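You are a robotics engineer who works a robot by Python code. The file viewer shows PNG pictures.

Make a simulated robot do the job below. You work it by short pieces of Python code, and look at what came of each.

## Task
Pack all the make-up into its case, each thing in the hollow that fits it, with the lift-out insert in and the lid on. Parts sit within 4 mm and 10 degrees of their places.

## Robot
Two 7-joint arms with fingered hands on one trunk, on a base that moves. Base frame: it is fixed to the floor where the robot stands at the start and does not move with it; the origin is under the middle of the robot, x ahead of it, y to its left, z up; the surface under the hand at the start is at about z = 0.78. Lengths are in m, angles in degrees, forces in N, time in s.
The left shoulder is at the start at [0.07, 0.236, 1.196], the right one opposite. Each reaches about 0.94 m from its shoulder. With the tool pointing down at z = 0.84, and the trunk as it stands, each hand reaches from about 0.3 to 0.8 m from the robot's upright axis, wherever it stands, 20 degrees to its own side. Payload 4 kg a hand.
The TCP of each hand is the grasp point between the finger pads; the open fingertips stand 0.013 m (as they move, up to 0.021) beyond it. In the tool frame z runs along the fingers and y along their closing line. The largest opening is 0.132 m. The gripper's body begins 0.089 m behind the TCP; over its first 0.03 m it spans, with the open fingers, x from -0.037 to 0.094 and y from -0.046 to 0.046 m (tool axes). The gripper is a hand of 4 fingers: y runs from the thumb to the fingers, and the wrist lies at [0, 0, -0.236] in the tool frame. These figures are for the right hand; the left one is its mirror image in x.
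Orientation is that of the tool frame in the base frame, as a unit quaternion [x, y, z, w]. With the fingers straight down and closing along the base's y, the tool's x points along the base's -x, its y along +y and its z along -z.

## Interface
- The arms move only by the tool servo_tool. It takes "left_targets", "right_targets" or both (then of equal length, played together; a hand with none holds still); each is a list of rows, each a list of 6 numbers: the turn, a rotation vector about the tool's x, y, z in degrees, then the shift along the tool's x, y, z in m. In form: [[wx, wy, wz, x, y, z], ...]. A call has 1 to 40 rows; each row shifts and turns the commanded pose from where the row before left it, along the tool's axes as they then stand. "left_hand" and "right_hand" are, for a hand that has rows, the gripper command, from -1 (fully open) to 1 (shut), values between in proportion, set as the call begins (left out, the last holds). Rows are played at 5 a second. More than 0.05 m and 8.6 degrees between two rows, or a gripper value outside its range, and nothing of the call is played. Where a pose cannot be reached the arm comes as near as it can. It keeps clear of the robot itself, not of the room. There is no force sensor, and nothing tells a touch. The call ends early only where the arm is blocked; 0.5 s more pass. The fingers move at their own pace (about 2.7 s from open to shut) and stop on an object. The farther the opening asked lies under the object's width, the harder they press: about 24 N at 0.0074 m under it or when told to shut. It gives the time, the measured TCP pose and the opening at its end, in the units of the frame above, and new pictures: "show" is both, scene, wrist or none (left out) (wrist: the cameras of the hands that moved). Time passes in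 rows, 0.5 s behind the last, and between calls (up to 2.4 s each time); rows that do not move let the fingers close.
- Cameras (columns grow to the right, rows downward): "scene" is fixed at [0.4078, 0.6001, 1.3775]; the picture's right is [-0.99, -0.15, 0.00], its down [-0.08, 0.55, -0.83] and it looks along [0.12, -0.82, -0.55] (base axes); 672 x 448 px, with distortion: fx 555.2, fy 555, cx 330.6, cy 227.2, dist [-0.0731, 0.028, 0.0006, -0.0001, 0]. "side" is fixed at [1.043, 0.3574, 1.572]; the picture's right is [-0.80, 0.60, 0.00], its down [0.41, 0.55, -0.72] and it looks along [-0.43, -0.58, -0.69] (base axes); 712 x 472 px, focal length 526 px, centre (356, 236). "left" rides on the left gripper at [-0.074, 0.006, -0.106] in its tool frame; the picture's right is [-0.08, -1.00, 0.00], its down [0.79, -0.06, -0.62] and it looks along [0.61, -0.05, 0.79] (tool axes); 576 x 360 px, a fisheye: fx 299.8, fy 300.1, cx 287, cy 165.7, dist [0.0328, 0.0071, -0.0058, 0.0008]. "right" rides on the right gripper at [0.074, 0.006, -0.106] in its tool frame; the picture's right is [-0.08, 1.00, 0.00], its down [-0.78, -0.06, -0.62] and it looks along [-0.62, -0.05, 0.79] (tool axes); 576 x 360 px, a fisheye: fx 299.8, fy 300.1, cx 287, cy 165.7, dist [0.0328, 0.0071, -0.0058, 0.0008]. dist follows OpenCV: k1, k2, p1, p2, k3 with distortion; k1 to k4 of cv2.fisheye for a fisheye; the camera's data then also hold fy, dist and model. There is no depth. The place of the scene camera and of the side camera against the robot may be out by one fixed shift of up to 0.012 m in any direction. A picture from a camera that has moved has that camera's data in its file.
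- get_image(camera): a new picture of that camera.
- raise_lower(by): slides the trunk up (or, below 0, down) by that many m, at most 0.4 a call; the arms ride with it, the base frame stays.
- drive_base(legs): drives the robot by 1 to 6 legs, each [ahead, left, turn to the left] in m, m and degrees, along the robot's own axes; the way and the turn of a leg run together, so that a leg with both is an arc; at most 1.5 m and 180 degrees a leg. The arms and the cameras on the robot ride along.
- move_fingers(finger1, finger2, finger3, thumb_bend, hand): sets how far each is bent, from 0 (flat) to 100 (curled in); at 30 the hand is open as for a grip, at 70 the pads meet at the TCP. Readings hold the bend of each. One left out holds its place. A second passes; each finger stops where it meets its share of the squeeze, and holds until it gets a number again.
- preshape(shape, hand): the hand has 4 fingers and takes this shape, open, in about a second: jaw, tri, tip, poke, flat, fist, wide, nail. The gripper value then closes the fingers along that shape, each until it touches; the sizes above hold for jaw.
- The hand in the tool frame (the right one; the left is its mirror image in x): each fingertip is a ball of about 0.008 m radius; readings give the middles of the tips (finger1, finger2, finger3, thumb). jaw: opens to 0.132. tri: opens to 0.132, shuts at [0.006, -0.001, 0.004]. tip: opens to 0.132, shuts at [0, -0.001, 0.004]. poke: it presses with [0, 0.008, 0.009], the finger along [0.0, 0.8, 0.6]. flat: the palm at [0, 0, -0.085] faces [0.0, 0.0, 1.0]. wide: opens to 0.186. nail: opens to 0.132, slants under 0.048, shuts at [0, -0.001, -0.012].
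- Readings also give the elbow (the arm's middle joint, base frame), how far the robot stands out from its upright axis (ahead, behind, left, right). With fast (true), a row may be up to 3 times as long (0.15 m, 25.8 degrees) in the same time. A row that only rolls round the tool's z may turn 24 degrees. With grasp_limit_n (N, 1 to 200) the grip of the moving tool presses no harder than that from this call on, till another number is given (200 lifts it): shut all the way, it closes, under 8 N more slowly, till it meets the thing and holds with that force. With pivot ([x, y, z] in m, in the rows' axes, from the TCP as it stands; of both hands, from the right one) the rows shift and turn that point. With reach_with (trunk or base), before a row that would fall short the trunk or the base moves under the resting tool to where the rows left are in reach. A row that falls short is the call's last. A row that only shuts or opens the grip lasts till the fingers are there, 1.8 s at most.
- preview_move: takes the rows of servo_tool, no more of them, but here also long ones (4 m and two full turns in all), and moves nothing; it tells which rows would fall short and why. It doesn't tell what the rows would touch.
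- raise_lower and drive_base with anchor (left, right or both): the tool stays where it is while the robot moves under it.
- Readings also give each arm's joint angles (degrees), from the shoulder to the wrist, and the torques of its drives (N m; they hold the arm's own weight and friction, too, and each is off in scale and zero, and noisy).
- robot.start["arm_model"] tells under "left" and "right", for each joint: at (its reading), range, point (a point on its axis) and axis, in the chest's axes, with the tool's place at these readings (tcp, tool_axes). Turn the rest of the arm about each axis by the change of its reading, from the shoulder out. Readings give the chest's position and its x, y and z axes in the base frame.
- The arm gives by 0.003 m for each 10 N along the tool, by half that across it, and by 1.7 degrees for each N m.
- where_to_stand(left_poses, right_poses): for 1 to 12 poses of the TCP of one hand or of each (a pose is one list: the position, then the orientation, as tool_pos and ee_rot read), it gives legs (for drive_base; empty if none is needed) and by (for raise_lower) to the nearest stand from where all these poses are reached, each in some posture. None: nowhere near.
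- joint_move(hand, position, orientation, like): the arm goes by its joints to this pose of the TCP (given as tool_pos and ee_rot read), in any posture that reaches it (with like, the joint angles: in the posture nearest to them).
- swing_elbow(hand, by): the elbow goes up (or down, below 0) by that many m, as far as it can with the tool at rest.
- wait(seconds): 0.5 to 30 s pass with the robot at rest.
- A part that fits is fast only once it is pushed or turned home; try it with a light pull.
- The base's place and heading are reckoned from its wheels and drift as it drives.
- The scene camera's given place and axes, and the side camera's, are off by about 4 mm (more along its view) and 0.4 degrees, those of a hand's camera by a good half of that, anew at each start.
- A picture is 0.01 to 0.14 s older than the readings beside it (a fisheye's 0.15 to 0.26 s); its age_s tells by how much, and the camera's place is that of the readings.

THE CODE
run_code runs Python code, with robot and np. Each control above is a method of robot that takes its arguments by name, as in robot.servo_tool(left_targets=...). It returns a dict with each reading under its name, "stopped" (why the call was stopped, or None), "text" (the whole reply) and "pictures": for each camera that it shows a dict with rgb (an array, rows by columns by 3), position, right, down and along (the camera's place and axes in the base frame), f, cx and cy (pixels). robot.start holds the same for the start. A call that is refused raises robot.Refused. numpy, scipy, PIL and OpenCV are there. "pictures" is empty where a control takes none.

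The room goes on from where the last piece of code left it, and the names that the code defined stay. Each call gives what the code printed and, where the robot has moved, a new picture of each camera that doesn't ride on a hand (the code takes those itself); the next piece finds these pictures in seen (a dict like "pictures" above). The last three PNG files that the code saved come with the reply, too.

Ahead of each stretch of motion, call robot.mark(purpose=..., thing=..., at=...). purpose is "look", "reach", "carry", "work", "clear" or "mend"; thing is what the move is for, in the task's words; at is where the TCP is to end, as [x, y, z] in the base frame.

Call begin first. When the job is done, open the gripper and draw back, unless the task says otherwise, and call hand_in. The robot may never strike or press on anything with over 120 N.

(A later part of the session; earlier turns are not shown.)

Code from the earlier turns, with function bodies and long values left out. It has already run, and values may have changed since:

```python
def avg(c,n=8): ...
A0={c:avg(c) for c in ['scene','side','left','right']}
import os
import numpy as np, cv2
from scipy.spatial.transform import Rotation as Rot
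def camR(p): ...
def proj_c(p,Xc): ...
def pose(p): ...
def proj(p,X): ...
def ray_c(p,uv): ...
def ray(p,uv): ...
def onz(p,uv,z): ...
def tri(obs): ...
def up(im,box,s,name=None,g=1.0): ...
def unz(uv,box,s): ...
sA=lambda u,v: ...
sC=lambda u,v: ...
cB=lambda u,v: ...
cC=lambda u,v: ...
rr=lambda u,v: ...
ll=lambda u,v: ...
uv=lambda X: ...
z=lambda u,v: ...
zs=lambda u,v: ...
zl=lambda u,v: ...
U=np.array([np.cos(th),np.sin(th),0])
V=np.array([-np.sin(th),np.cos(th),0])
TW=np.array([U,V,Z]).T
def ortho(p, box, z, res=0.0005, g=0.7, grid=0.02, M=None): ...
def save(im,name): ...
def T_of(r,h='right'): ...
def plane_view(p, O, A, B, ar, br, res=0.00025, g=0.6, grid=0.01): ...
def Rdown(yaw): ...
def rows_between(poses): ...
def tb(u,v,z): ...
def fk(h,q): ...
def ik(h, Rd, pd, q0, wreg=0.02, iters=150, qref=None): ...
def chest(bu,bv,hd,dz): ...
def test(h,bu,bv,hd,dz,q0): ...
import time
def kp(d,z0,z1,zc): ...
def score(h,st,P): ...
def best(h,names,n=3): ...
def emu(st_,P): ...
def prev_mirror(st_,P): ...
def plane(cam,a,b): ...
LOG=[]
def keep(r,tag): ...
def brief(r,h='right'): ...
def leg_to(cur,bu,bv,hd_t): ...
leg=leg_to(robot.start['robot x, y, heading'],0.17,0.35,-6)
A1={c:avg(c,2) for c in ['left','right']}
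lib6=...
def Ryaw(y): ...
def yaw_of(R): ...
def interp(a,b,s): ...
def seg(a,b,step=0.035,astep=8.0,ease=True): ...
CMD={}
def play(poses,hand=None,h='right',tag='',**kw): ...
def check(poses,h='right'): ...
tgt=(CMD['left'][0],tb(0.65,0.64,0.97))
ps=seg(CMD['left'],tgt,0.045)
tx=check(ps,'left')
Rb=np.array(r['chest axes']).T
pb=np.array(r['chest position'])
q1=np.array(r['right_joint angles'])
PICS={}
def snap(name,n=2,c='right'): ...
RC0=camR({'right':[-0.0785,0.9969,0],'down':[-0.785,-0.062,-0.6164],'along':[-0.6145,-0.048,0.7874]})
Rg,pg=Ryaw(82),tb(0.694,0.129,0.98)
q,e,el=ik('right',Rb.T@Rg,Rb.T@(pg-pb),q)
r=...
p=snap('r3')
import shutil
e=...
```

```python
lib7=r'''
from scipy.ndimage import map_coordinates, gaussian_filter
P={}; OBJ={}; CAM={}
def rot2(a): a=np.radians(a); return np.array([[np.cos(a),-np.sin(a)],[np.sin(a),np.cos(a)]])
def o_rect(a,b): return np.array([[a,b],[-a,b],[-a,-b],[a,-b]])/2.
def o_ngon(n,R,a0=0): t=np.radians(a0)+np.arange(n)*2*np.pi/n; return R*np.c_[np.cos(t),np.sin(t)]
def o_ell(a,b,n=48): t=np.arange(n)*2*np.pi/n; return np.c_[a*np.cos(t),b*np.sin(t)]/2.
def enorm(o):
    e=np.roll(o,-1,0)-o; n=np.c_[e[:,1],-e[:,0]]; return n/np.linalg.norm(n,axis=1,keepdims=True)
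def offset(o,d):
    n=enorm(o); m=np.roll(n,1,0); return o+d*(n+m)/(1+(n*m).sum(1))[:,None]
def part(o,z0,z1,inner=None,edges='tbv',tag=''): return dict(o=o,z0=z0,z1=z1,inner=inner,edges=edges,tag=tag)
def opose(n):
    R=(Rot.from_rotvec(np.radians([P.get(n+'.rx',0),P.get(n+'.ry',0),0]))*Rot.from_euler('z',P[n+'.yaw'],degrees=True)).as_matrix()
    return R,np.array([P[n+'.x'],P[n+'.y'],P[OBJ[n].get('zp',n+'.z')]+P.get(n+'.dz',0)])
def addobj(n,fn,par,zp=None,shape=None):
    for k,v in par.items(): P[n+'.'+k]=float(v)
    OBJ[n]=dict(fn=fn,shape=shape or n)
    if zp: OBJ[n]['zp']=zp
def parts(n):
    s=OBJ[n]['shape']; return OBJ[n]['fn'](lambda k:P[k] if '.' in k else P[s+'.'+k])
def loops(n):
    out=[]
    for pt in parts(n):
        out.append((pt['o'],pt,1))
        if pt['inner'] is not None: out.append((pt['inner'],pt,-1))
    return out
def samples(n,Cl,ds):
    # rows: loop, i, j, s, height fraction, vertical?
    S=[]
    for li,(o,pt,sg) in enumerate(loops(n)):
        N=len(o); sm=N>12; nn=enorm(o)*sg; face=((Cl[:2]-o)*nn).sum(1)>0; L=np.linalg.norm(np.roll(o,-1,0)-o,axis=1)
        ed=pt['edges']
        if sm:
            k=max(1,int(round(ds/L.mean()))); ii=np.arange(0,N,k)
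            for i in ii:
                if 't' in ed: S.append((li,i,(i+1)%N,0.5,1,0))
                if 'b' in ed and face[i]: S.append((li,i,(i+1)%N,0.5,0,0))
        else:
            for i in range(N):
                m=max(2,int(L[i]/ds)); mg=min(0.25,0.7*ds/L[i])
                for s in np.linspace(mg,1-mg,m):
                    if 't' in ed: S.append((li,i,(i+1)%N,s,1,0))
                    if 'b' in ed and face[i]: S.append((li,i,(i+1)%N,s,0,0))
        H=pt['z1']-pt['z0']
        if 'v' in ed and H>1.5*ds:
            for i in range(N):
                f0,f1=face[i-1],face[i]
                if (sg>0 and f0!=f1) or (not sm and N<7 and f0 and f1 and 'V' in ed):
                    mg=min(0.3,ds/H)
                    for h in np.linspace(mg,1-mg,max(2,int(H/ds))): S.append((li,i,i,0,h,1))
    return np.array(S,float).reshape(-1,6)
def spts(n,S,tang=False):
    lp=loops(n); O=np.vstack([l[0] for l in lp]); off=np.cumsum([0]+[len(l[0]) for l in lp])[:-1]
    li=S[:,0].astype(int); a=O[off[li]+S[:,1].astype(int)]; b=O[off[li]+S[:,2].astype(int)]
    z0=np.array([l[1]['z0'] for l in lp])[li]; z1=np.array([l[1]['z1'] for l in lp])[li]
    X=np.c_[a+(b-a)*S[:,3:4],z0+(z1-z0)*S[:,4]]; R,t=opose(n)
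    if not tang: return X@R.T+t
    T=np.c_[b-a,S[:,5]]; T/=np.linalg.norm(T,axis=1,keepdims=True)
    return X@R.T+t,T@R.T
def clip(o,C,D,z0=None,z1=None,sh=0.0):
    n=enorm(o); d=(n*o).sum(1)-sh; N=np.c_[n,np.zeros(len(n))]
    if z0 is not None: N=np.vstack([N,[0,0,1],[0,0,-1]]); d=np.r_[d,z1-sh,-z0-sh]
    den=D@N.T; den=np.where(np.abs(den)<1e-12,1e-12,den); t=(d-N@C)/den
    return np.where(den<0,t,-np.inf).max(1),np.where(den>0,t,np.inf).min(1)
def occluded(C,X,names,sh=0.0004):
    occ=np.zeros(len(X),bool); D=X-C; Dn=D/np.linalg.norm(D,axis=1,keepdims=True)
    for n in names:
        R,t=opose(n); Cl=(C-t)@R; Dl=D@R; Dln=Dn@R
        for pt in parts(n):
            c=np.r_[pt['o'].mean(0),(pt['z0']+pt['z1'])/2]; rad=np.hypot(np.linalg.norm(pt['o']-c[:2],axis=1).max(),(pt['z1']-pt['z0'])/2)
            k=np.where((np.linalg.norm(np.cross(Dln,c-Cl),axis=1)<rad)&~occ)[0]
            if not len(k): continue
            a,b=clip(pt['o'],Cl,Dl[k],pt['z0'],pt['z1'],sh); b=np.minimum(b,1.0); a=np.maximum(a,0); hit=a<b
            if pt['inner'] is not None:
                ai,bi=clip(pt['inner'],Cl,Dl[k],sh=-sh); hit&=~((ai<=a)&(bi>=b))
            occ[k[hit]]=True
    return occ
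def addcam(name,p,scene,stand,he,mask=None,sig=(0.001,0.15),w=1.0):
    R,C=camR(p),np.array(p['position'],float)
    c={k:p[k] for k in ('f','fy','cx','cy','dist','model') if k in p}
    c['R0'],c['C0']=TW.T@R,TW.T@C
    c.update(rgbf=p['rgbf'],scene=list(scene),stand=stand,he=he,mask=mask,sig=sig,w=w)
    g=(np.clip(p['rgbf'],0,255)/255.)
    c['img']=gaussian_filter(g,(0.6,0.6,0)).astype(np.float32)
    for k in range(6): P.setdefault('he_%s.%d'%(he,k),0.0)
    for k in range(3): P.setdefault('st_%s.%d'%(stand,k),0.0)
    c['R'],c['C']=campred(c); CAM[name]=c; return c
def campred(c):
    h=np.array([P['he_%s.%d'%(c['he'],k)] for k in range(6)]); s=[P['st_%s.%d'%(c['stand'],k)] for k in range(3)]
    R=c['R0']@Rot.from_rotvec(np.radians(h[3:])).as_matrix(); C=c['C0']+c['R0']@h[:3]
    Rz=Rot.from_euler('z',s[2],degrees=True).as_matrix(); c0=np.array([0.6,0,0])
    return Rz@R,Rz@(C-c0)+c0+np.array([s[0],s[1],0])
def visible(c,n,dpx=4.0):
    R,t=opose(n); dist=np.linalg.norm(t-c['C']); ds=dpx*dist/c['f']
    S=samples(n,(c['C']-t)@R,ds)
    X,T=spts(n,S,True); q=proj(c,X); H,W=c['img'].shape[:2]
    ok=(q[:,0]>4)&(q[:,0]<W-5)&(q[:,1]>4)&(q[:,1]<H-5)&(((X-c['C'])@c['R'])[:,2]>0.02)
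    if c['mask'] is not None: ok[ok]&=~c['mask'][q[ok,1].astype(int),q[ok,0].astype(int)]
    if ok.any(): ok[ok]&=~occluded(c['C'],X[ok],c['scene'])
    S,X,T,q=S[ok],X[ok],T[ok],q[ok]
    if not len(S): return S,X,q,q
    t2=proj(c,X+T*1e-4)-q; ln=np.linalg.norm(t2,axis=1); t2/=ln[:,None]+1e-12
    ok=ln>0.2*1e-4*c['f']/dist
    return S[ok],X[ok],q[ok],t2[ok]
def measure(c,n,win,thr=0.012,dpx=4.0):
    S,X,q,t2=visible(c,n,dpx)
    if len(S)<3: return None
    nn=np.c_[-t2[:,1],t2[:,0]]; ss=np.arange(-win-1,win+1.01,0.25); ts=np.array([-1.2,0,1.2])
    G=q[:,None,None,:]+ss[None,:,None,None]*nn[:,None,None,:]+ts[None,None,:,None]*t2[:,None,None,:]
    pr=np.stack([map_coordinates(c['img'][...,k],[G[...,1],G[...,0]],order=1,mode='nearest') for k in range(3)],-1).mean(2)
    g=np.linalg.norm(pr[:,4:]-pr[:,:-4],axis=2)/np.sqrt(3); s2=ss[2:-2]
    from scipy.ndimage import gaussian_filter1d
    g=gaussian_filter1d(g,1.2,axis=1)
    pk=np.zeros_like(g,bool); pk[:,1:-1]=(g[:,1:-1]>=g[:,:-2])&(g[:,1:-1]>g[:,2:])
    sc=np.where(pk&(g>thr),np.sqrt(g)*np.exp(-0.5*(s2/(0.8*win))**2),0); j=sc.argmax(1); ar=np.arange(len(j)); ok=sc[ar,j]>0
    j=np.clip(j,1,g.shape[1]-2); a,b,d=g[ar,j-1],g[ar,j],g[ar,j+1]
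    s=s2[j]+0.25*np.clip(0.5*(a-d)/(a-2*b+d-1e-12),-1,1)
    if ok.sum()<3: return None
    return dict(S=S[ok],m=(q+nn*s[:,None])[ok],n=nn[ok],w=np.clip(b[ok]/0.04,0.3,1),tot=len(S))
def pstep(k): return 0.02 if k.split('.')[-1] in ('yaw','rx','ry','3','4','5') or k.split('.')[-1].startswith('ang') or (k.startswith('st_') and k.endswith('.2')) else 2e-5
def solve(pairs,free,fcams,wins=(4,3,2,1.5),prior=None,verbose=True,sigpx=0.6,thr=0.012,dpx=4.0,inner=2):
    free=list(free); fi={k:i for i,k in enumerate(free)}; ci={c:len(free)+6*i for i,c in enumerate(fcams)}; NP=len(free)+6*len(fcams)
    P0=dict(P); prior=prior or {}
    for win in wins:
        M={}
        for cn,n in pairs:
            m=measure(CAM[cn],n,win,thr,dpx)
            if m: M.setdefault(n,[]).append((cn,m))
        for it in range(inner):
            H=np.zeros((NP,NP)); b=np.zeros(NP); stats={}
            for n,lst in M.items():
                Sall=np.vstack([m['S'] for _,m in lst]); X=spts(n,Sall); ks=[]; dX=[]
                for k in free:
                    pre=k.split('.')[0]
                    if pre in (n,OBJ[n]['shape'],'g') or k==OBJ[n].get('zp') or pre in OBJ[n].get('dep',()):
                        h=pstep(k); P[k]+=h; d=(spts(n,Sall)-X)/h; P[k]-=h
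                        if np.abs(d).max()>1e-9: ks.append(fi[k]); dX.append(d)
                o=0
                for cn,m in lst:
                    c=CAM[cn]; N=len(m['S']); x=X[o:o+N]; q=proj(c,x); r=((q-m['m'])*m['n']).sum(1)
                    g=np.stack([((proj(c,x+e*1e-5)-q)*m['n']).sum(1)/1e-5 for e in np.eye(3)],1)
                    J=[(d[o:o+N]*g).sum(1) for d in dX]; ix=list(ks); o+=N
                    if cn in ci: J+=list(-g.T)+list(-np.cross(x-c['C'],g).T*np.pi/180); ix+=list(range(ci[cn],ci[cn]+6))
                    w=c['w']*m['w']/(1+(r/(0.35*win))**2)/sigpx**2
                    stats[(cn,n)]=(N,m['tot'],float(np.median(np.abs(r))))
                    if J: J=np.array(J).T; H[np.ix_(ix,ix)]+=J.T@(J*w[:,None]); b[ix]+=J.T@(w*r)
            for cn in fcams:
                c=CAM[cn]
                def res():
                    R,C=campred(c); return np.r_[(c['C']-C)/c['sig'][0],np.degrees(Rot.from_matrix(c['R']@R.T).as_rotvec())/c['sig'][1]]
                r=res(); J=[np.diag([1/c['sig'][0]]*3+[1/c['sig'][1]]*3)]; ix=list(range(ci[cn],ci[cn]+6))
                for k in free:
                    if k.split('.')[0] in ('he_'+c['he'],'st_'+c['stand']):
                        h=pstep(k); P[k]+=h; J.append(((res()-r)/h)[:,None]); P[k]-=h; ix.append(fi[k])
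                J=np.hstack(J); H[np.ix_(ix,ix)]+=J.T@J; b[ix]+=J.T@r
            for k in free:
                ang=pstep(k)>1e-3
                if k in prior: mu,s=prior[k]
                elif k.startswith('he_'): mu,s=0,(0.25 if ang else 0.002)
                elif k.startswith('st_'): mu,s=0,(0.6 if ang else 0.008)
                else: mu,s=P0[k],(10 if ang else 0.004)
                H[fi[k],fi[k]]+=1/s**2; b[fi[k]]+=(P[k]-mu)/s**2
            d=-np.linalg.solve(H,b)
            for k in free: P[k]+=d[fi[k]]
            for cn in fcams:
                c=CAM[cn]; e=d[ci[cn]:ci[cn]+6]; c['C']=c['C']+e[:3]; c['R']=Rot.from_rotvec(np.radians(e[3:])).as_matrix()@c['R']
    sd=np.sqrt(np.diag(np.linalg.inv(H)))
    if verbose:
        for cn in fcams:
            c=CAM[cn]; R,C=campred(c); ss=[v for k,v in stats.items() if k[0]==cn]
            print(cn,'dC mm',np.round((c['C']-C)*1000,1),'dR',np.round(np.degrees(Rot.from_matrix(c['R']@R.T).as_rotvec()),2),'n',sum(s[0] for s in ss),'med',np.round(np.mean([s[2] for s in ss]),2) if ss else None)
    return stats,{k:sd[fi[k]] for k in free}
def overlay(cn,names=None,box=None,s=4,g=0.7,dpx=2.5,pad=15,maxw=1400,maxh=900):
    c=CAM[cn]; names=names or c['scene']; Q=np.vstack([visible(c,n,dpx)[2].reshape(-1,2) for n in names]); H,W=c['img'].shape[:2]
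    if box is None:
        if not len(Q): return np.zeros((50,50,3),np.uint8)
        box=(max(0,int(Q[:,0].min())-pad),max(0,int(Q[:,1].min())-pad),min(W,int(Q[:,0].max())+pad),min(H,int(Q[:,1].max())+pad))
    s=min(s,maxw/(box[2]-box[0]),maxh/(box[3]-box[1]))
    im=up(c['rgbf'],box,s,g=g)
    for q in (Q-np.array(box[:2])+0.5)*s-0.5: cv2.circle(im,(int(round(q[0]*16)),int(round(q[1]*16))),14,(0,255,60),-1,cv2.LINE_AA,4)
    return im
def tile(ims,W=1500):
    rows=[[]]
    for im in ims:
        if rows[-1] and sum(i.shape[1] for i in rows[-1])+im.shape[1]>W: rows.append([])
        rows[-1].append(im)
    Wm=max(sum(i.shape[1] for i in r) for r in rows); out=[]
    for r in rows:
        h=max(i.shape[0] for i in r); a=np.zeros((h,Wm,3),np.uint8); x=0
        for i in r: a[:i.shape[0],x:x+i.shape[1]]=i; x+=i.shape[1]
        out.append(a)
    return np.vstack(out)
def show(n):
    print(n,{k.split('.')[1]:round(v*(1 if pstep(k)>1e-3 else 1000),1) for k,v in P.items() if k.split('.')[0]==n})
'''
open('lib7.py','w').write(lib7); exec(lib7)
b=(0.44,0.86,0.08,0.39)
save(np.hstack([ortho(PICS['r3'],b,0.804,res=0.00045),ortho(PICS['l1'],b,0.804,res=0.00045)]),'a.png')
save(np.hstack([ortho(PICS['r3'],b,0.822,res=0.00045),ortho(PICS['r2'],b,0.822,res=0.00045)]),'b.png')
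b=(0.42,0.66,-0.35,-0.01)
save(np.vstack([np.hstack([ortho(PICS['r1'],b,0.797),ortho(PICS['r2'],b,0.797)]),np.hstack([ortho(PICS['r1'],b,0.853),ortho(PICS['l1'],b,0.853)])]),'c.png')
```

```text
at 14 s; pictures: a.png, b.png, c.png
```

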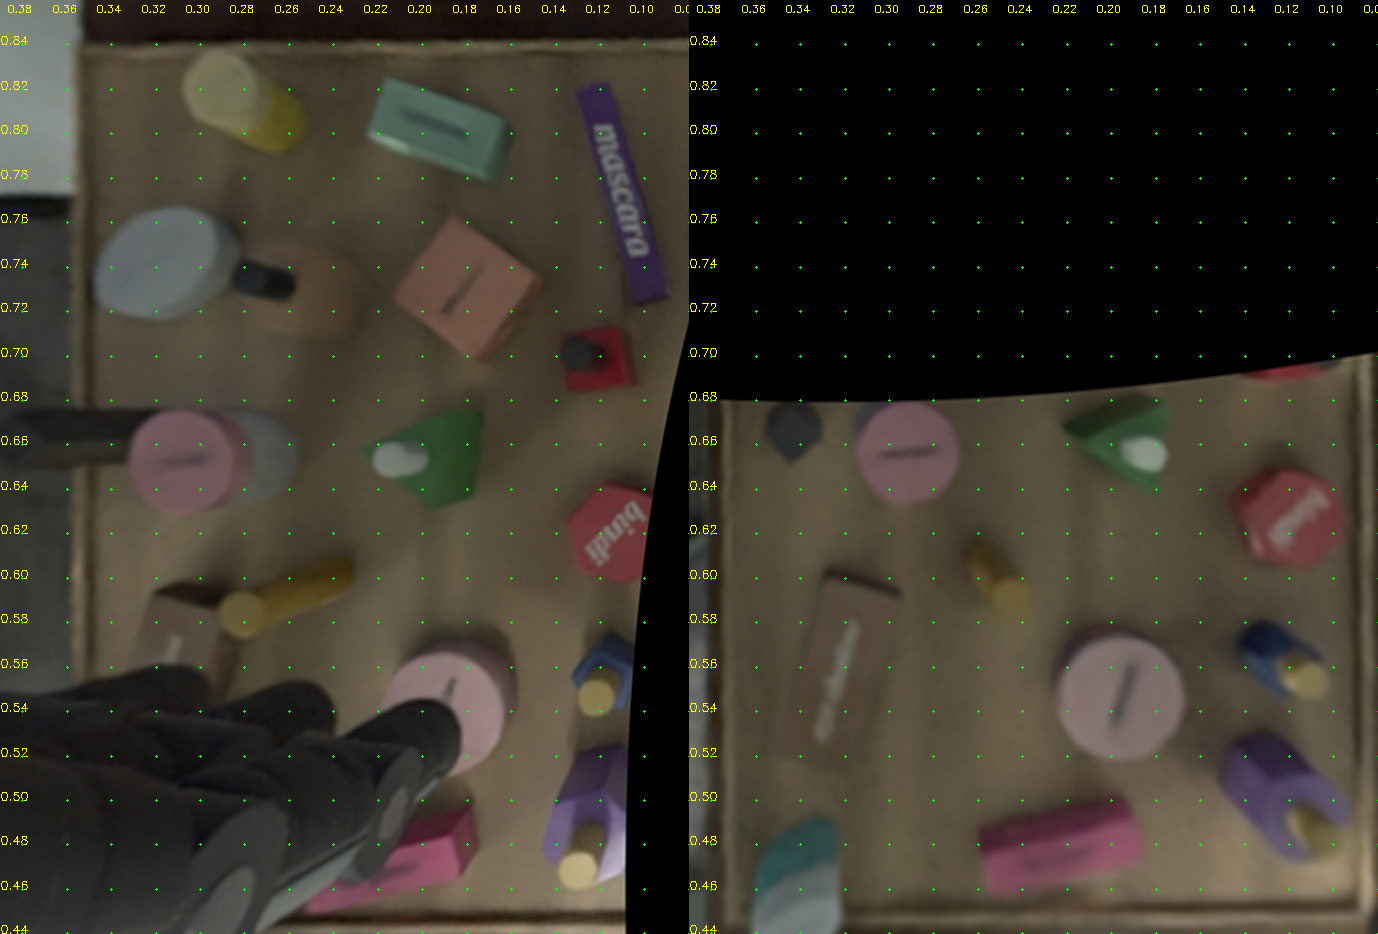

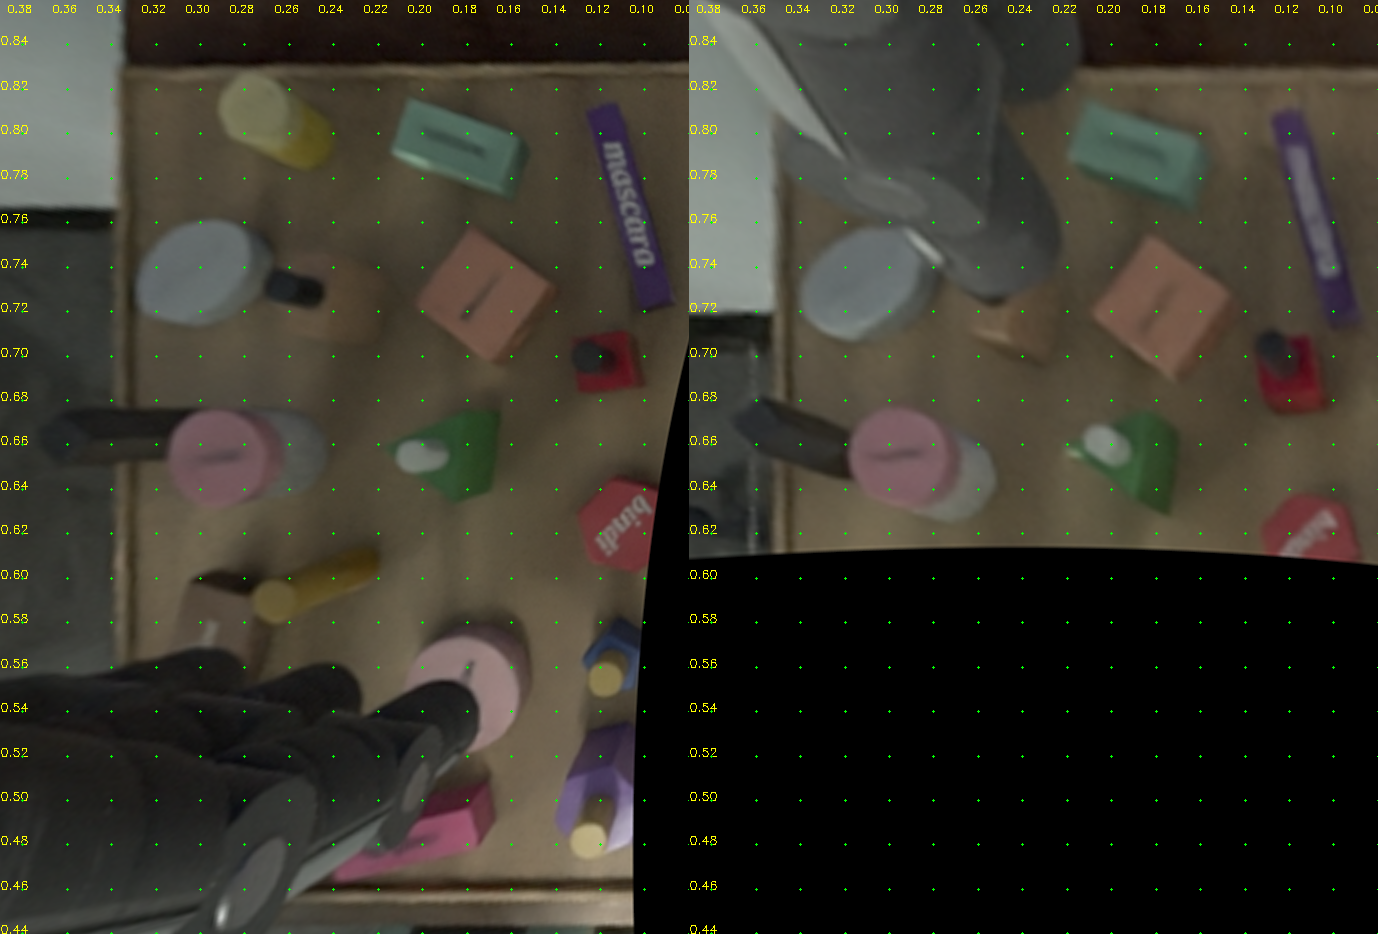

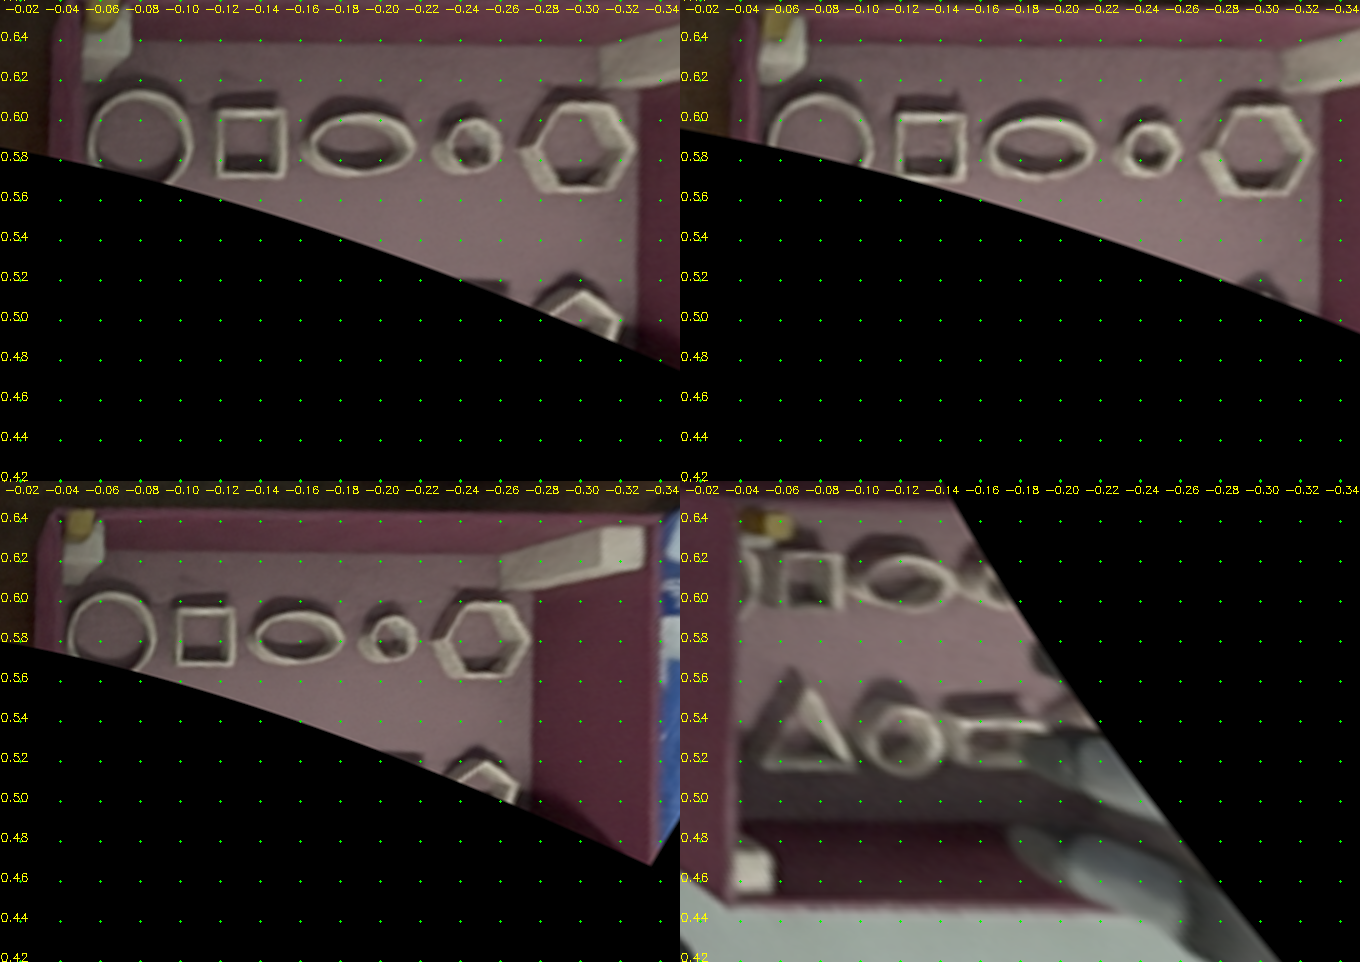

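```python
lib8=r'''
def f_box(g): return [part(o_rect(g('a'),g('b')),0,g('h'),edges='tbvV')]
def f_cyl(g): return [part(o_ell(g('a'),g('a')),0,g('h'))]
def f_ell(g): return [part(o_ell(g('a'),g('b')),0,g('h'))]
def f_hex(g): return [part(o_ngon(6,g('R')),0,g('h'))]
def cap(g): return part(o_ell(g('c'),g('c'),24),g('h'),g('H'),edges='tbv')
def f_boxcap(g): return f_box(g)+[cap(g)]
def f_sq(g): return [part(o_rect(g('a'),g('a')),0,g('h'),edges='tbvV')]
def f_sqcap(g): return f_sq(g)+[cap(g)]
def f_ncap(n): return lambda g:[part(o_ngon(n,g('R')),0,g('h'),edges='tbvV'),cap(g)]
def f_jar(g): return [part(o_ell(g('a'),g('a')),0,g('h'),edges='bv'),part(o_ell(g('c'),g('c')),g('h'),g('H'))]
def f_teal(g): return [part(o_ell(g('a'),g('b')),0,g('h'),edges='bv'),part(o_ell(g('a')-g('c'),g('b')-g('c')),g('h'),g('H'))]
def f_tray(g):
    o=o_rect(g('a'),g('b')); return [part(o,0,g('h'),offset(o,-g('t')),edges='t')]
def ring(o,c,g,tag):
    return part(offset(o,g('t'))+c,0,g('hr'),o+c,edges='tb',tag=tag)
def hollows_case(g):
    d={'jar':o_ell(g('jar'),g('jar')),'red':o_rect(g('red'),g('red')),'teal':o_ell(g('tealb'),g('teala')),'gold':o_ell(g('gold'),g('gold'),24),'purple':o_ngon(6,g('purple'),30),
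       'black':o_rect(g('black'),g('black')),'green':o_ngon(3,g('green'),0),'yellow':o_ell(g('yellow'),g('yellow')),'beige':o_rect(g('beigeb'),g('beigea')),'blue':o_ngon(5,g('blue'),0)}
    return {k:(o,np.array([g(k+'x'),g(k+'y')])) for k,o in d.items()}
def f_case(g):
    out=[ring(o,c,g,k) for k,(o,c) in hollows_case(g).items()]
    o=o_rect(g('a'),g('b')); out.append(part(offset(o,g('w')),0,g('h'),o,edges='tb',tag='wall'))
    pw=g('pw')
    for sx in (1,-1):
        for sy in (1,-1): out.append(part(o_rect(pw,pw)+[sx*(g('a')-pw)/2,sy*(g('b')-pw)/2],0,g('ph'),edges='tbv',tag='post'))
    kw=g('kw'); out.append(part(o_rect(kw,kw)+[(g('a')-kw)/2,(g('b')-kw)/2],g('ph'),g('kh'),edges='tv',tag='key'))
    return out
'''
open('lib8.py','w').write(lib8); exec(lib8)
P.clear();OBJ.clear();CAM.clear()
P['g.zt']=0.786; P['g.zc']=0.786
du,dv=0.005,-0.011
def it(n,fn,u,v,yaw,**k): addobj(n,fn,dict(x=u+du,y=v+dv,yaw=yaw,**k),zp='g.zt')
it('red',f_sqcap,0.694,0.129,5,a=0.026,h=0.027,c=0.012,H=0.053)
it('blue',f_ncap(5),0.553,0.128,25,R=0.0145,h=0.024,c=0.014,H=0.038)
it('purple',f_ncap(6),0.497,0.13,5,R=0.021,h=0.036,c=0.013,H=0.055)
it('green',f_ncap(3),0.651,0.204,82,R=0.025,h=0.038,c=0.011,H=0.056)
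it('beige',f_boxcap,0.724,0.257,-15,a=0.036,b=0.018,h=0.04,c=0.012,H=0.056)
it('gold',f_cyl,0.592,0.261,0,a=0.017,h=0.056)
it('jar',f_jar,0.65,0.301,0,a=0.044,h=0.027,c=0.042,H=0.040)
it('black',f_sq,0.659,0.348,40,a=0.017,h=0.056)
it('yellow',f_jar,0.808,0.289,0,a=0.030,h=0.02,c=0.029,H=0.032)
it('teal',f_teal,0.457,0.349,-50,a=0.044,b=0.022,h=0.036,c=0.001,H=0.056)
it('pinkround',f_cyl,0.535,0.203,0,a=0.055,h=0.018)
it('gloss',f_box,0.465,0.23,-78,a=0.07,b=0.018,h=0.02)
it('shadow',f_box,0.544,0.33,-17,a=0.082,b=0.038,h=0.016)
it('oval',f_ell,0.739,0.331,-58,a=0.06,b=0.042,h=0.016)
it('blush',f_hex,0.616,0.124,10,R=0.023,h=0.018)
it('orange',f_sq,0.725,0.192,52,a=0.046,h=0.017)
it('mint',f_box,0.798,0.205,71,a=0.055,b=0.027,h=0.018)
it('mascara',f_box,0.77,0.119,15,a=0.097,b=0.015,h=0.014)
addobj('tray',f_tray,dict(x=0.642,y=0.2215,yaw=0,a=0.418,b=0.302,h=0.004,t=0.005),zp='g.zt')
cp=dict(x=0.541,y=-0.189,yaw=0,a=0.196,b=0.294,w=0.004,h=0.066,pw=0.02,ph=0.064,kw=0.01,kh=0.077,t=0.003,hr=0.011,
 jar=0.047,red=0.029,teala=0.047,tealb=0.025,gold=0.020,purple=0.0225,black=0.02,green=0.027,yellow=0.033,beigea=0.039,beigeb=0.021,blue=0.017)
for i,(a,b_) in enumerate(zip(['jar','red','teal','gold','purple'],['black','green','yellow','beige','blue'])):
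    cp[a+'x']=0.047;cp[b_+'x']=-0.047;cp[a+'y']=cp[b_+'y']=0.11-0.055*i
addobj('case',f_case,cp,zp='g.zc')
UPR=['jar','red','teal','gold','purple','black','green','yellow','beige','blue']; FLT=['pinkround','gloss','shadow','oval','blush','orange','mint','mascara']
ALLO=UPR+FLT+['tray','case']
def polymask(poly,shape=(360,576)):
    m=np.zeros(shape,np.uint8); cv2.fillPoly(m,[np.array(poly,np.int32)],1); return m>0
mopen=polymask([(80,360),(88,240),(84,210),(95,180),(94,160),(116,132),(154,132),(158,200),(202,332),(388,332),(417,200),(415,160),(425,115),(433,68),(467,66),(499,93),(530,150),(523,200),(513,330),(535,360)])
mleft=mopen[:,::-1]
P['st_side.0'],P['st_side.1']=du,dv; P['st_scene.0'],P['st_scene.1']=du,dv;P['st_0.0'],P['st_0.1']=0.002,-0.005
addcam('side',A0['side'],ALLO,'side','side',sig=(0.006,0.4))
addcam('scene',A0['scene'],ALLO,'scene','scene',sig=(0.006,0.4),mask=polymask([(298,0),(298,186),(368,186),(392,0)],(448,672)))
addcam('r0',PICS['r0'],ALLO,'0','r',mopen); addcam('l0',PICS['l0'],ALLO,'0','l',mleft)
for n in ['r1','r2','r3']: addcam(n,PICS[n],ALLO,'A','r',mopen)
addcam('l1',PICS['l1'],ALLO,'A','l',mleft|polymask([(545,120),(576,100),(576,190),(545,170)]))
t=time.time()
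save(overlay('r3',box=(120,0,540,230),s=3.3),'a.png'); save(overlay('side',UPR+FLT+['tray'],s=4.5),'b.png'); save(tile([overlay('r1',['case'],s=2.7),overlay('l0',['case'],s=3),overlay('side',['case'],s=4),overlay('scene',['case'],s=4)]),'c.png'); print(time.time()-t)
```

```text
2.5132603645324707
at 14 s; pictures: a.png, b.png, c.png
```

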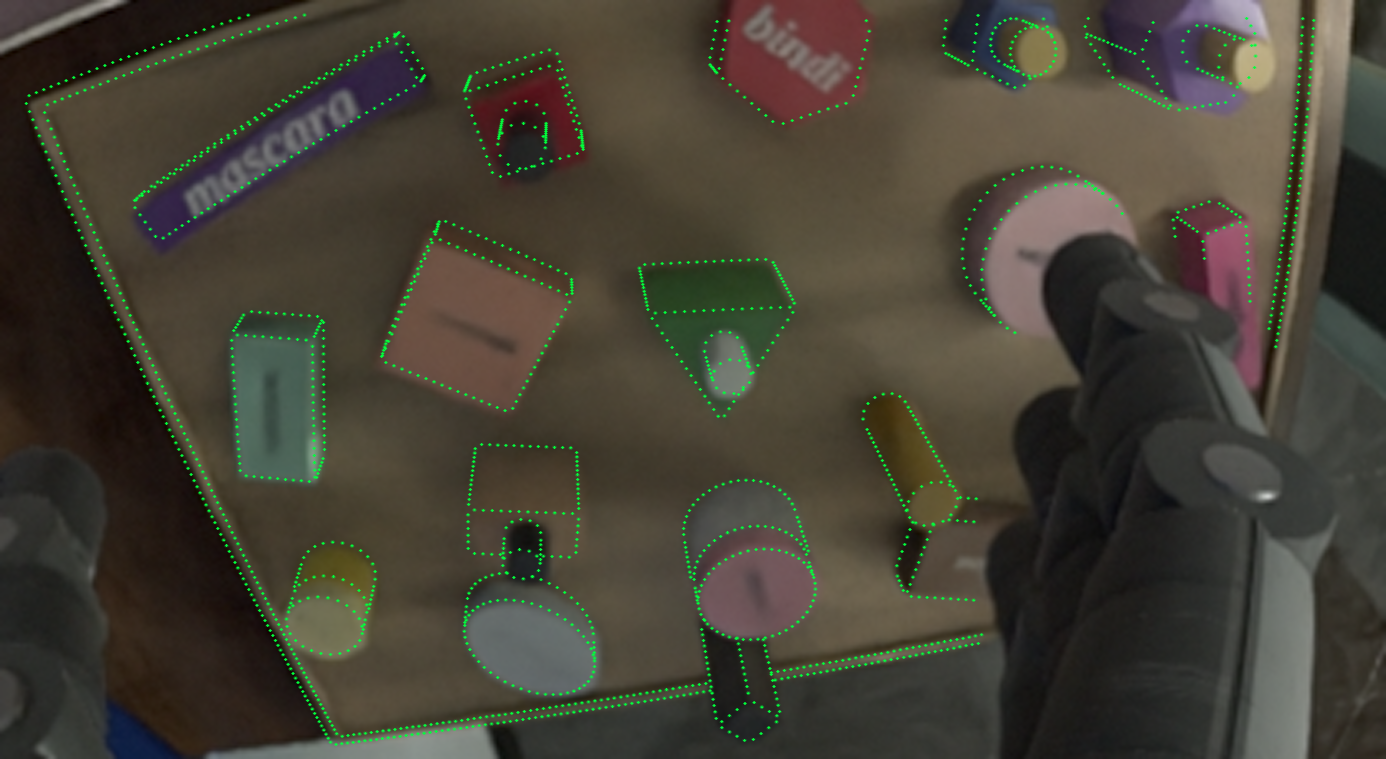

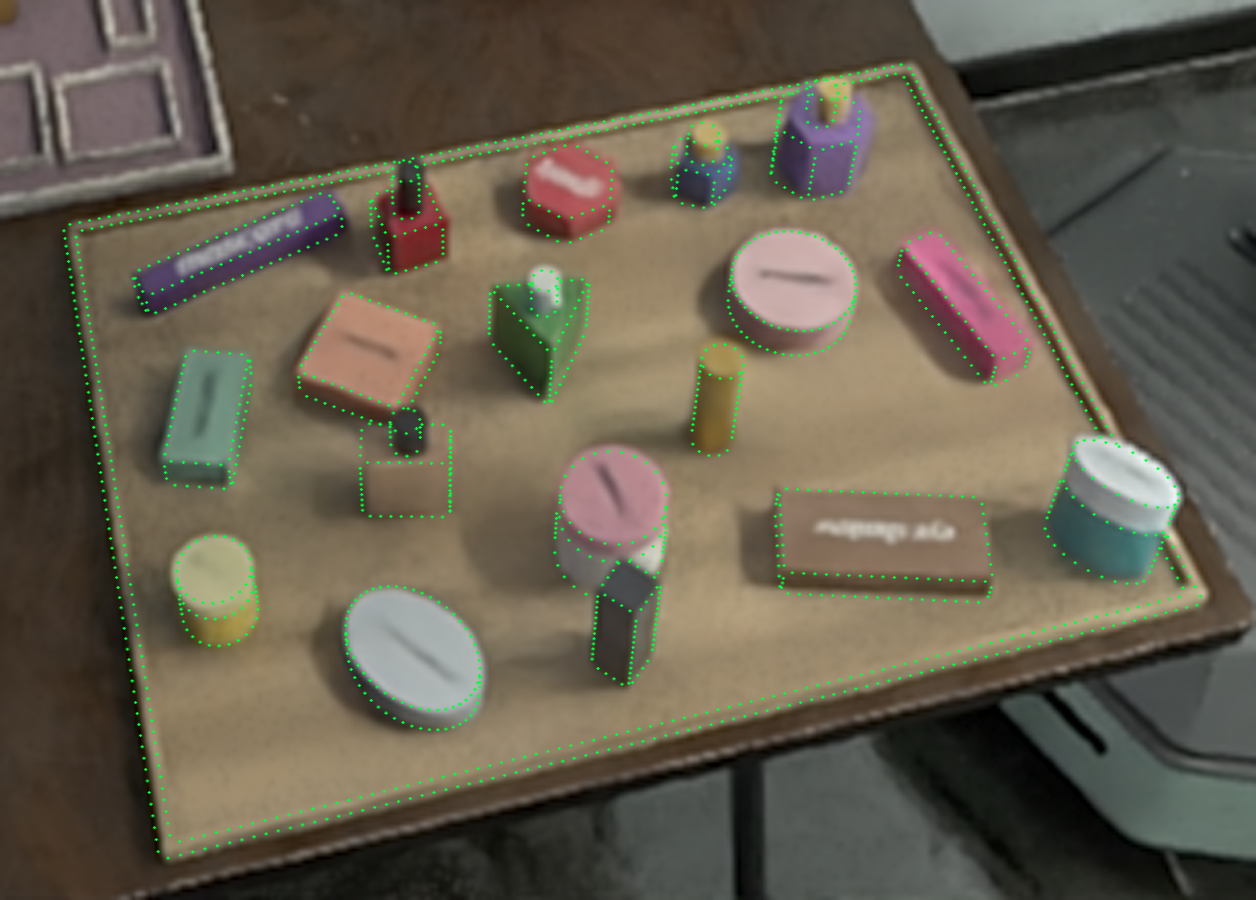

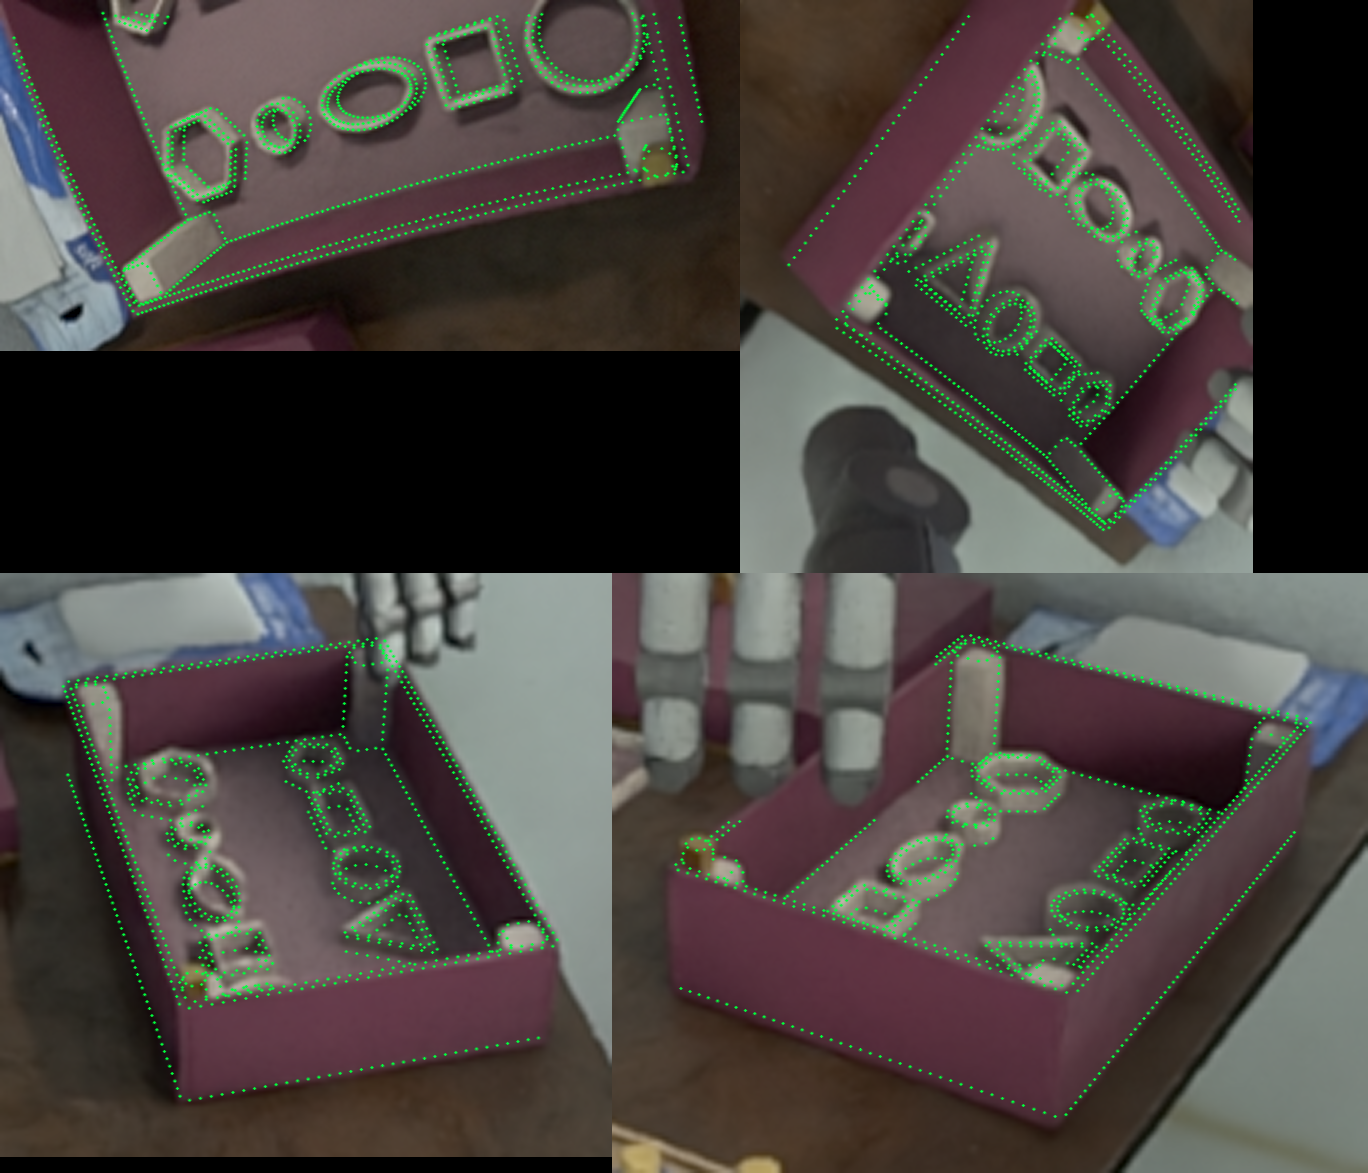

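```python
def f_case(g):
    out=[ring(o,c,g,k) for k,(o,c) in hollows_case(g).items()]
    o=o_rect(g('a'),g('b')); out.append(part(o,0,g('h'),None,edges='',tag='x')) if False else None
    out.append(part(offset(o,g('w')),0,g('h'),o,edges='tb',tag='wall'))
    pw=g('pw')
    for sx in (1,-1):
        for sy in (1,-1): out.append(part(o_rect(pw,pw)+[sx*(g('a')-pw)/2,sy*(g('b')-pw)/2],0,g('ph'),edges='tbv',tag='post'))
    kw=g('kw'); out.append(part(o_rect(kw,kw)+[(g('a')-kw)/2,(g('b')-kw)/2],g('ph'),g('kh'),edges='tv',tag='key'))
    out[10]['z0o']=-g('fz')
    return out
_loops=loops
def loops(n):
    out=[]
    for pt in parts(n):
        out.append((pt['o'],dict(pt,z0=pt['z0o']) if 'z0o' in pt else pt,1))
        if pt['inner'] is not None: out.append((pt['inner'],pt,-1))
    return out
P['case.fz']=0.003; OBJ['case']['fn']=f_case
keys=lambda n,ex=():[k for k in P if k.split('.')[0]==n and k.split('.')[1] not in ex]
cams=list(CAM)
t=time.time()
stf=keys('st_side')+keys('st_scene')+keys('st_0')+keys('he_r')+keys('he_l')
pairs=[(c,n) for c in cams for n in UPR+FLT+['tray']]
pos=[n+'.'+k for n in UPR+FLT+['tray'] for k in ('x','y')]
solve(pairs,stf+pos+['g.zt'],cams,wins=(6,4,3)); print(time.time()-t)
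rnd=['gold','jar','yellow','pinkround']
shp=sum([keys(n,('yaw',) if n in rnd else ()) for n in UPR+FLT+['tray']],[])
solve(pairs,stf+shp+['g.zt'],cams,wins=(3,2,2,1.5)); print(time.time()-t)
for n in UPR+FLT+['tray','g','he_r','he_l','st_0','st_side','st_scene']: show(n)
save(overlay('r3',box=(120,0,540,230),s=3.3),'a.png'); save(overlay('scene',UPR+FLT+['tray'],s=4.5),'b.png'); save(tile([overlay('r1',['case'],s=2.7),overlay('l0',['case'],s=3),overlay('side',['case'],s=4),overlay('scene',['case'],s=4)]),'c.png')
```

```text
side dC mm [ 1.7 -6.1 -1. ] dR [0.25 0.14 0.1 ] n 1064 med 0.51
scene dC mm [ 4.3 -6.  -2.8] dR [-0.01  0.08 -0.06] n 1151 med 0.6
r0 dC mm [-0.2  0.2  0.3] dR [-0.21 -0.1   0.05] n 561 med 0.65
l0 dC mm [ 0.3 -0.2  0.4] dR [-0.07  0.01 -0.01] n 118 med 0.5
r1 dC mm [ 0.5  0.1 -3.9] dR [0.34 0.06 0.11] n 486 med 0.75
r2 dC mm [ 0.1 -0.4 -0.1] dR [ 0.03  0.06 -0.18] n 435 med 0.51
r3 dC mm [ 0.  -0.3  3.1] dR [ 0.17 -0.09 -0.06] n 1004 med 0.72
l1 dC mm [-1.3 -0.3  0. ] dR [ 0.01 -0.08 -0.04] n 588 med 0.69
7.317091941833496
side dC mm [ 2.4 -4.8  3.9] dR [0.38 0.11 0.22] n 1026 med 0.32
scene dC mm [ 3.7 -4.8  2.3] dR [0.08 0.34 0.02] n 1102 med 0.28
r0 dC mm [ 0.2 -0.1  1.7] dR [-0.2   0.22  0.01] n 503 med 0.35
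l0 dC mm [-0.1  0.   0.5] dR [-0.09  0.11 -0.01] n 109 med 0.28
r1 dC mm [-0.5  0.3 -1.3] dR [ 0.04 -0.02  0.02] n 428 med 0.37
r2 dC mm [ 0.6  0.1 -0.6] dR [ 0.02 -0.07 -0.03] n 386 med 0.34
r3 dC mm [ 0.1  0.1 -0.2] dR [ 0.18 -0.07 -0.07] n 982 med 0.32
l1 dC mm [-0.9 -1.  -0.2] dR [ 0.08 -0.12  0.01] n 562 med 0.42
17.300222396850586
jar {'x': np.float64(655.5), 'y': np.float64(290.5), 'yaw': 0.0, 'a': np.float64(42.3), 'h': np.float64(28.8), 'c': np.float64(43.0), 'H': np.float64(38.8)}
red {'x': np.float64(699.0), 'y': np.float64(121.8), 'yaw': np.float64(7.9), 'a': np.float64(25.8), 'h': np.float64(28.3), 'c': np.float64(13.1), 'H': np.float64(54.4)}
teal {'x': np.float64(462.7), 'y': np.float64(338.3), 'yaw': np.float64(-52.2), 'a': np.float64(42.6), 'b': np.float64(21.5), 'h': np.float64(38.2), 'c': np.float64(-0.8), 'H': np.float64(57.0)}
gold {'x': np.float64(599.1), 'y': np.float64(250.2), 'yaw': 0.0, 'a': np.float64(17.6), 'h': np.float64(56.6)}
purple {'x': np.float64(499.7), 'y': np.float64(121.7), 'yaw': np.float64(-14.5), 'R': np.float64(21.0), 'h': np.float64(38.1), 'c': np.float64(15.1), 'H': np.float64(55.7)}
black {'x': np.float64(665.9), 'y': np.float64(338.8), 'yaw': np.float64(40.9), 'a': np.float64(17.7), 'h': np.float64(56.3)}
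green {'x': np.float64(657.9), 'y': np.float64(194.2), 'yaw': np.float64(82.0), 'R': np.float64(23.8), 'h': np.float64(39.2), 'c': np.float64(13.1), 'H': np.float64(55.1)}
yellow {'x': np.float64(815.1), 'y': np.float64(280.8), 'yaw': 0.0, 'a': np.float64(29.7), 'h': np.float64(21.3), 'c': np.float64(31.4), 'H': np.float64(30.1)}
beige {'x': np.float64(728.7), 'y': np.float64(248.7), 'yaw': np.float64(-8.2), 'a': np.float64(37.6), 'b': np.float64(16.9), 'h': np.float64(40.3), 'c': np.float64(14.2), 'H': np.float64(54.9)}
blue {'x': np.float64(557.5), 'y': np.float64(119.1), 'yaw': np.float64(6.7), 'R': np.float64(15.0), 'h': np.float64(23.0), 'c': np.float64(14.7), 'H': np.float64(36.9)}
pinkround {'x': np.float64(541.1), 'y': np.float64(192.9), 'yaw': 0.0, 'a': np.float64(55.1), 'h': np.float64(17.2)}
gloss {'x': np.float64(471.5), 'y': np.float64(219.3), 'yaw': np.float64(-76.3), 'a': np.float64(69.8), 'b': np.float64(19.8), 'h': np.float64(20.0)}
shadow {'x': np.float64(551.0), 'y': np.float64(319.7), 'yaw': np.float64(-16.4), 'a': np.float64(83.7), 'b': np.float64(35.9), 'h': np.float64(16.4)}
oval {'x': np.float64(744.8), 'y': np.float64(323.4), 'yaw': np.float64(-55.1), 'a': np.float64(61.6), 'b': np.float64(41.2), 'h': np.float64(14.6)}
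blush {'x': np.float64(621.0), 'y': np.float64(114.7), 'yaw': np.float64(15.2), 'R': np.float64(23.5), 'h': np.float64(16.0)}
orange {'x': np.float64(732.5), 'y': np.float64(183.5), 'yaw': np.float64(53.1), 'a': np.float64(47.1), 'h': np.float64(15.1)}
mint {'x': np.float64(804.9), 'y': np.float64(195.8), 'yaw': np.float64(70.1), 'a': np.float64(56.0), 'b': np.float64(28.2), 'h': np.float64(15.6)}
mascara {'x': np.float64(776.4), 'y': np.float64(110.7), 'yaw': np.float64(15.3), 'a': np.float64(100.4), 'b': np.float64(12.8), 'h': np.float64(13.1)}
tray {'x': np.float64(640.6), 'y': np.float64(223.1), 'yaw': np.float64(0.4), 'a': np.float64(421.4), 'b': np.float64(303.2), 'h': np.float64(1.7), 't': np.float64(4.7)}
g {'zt': np.float64(787.2), 'zc': 786.0}
he_r {'0': np.float64(0.7), '1': np.float64(0.1), '2': np.float64(1.5), '3': np.float64(0.0), '4': np.float64(-0.3), '5': np.float64(0.0)}
he_l {'0': np.float64(3.5), '1': np.float64(3.7), '2': np.float64(1.5), '3': np.float64(-0.1), '4': np.float64(-0.1), '5': np.float64(-0.1)}
st_0 {'0': np.float64(2.6), '1': np.float64(-3.4), '2': np.float64(0.4)}
st_side {'0': np.float64(4.2), '1': np.float64(-8.5), '2': np.float64(0.0)}
st_scene {'0': np.float64(6.5), '1': np.float64(-8.5), '2': np.float64(-0.0)}
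at 14 s; pictures: a.png, b.png, c.png
```

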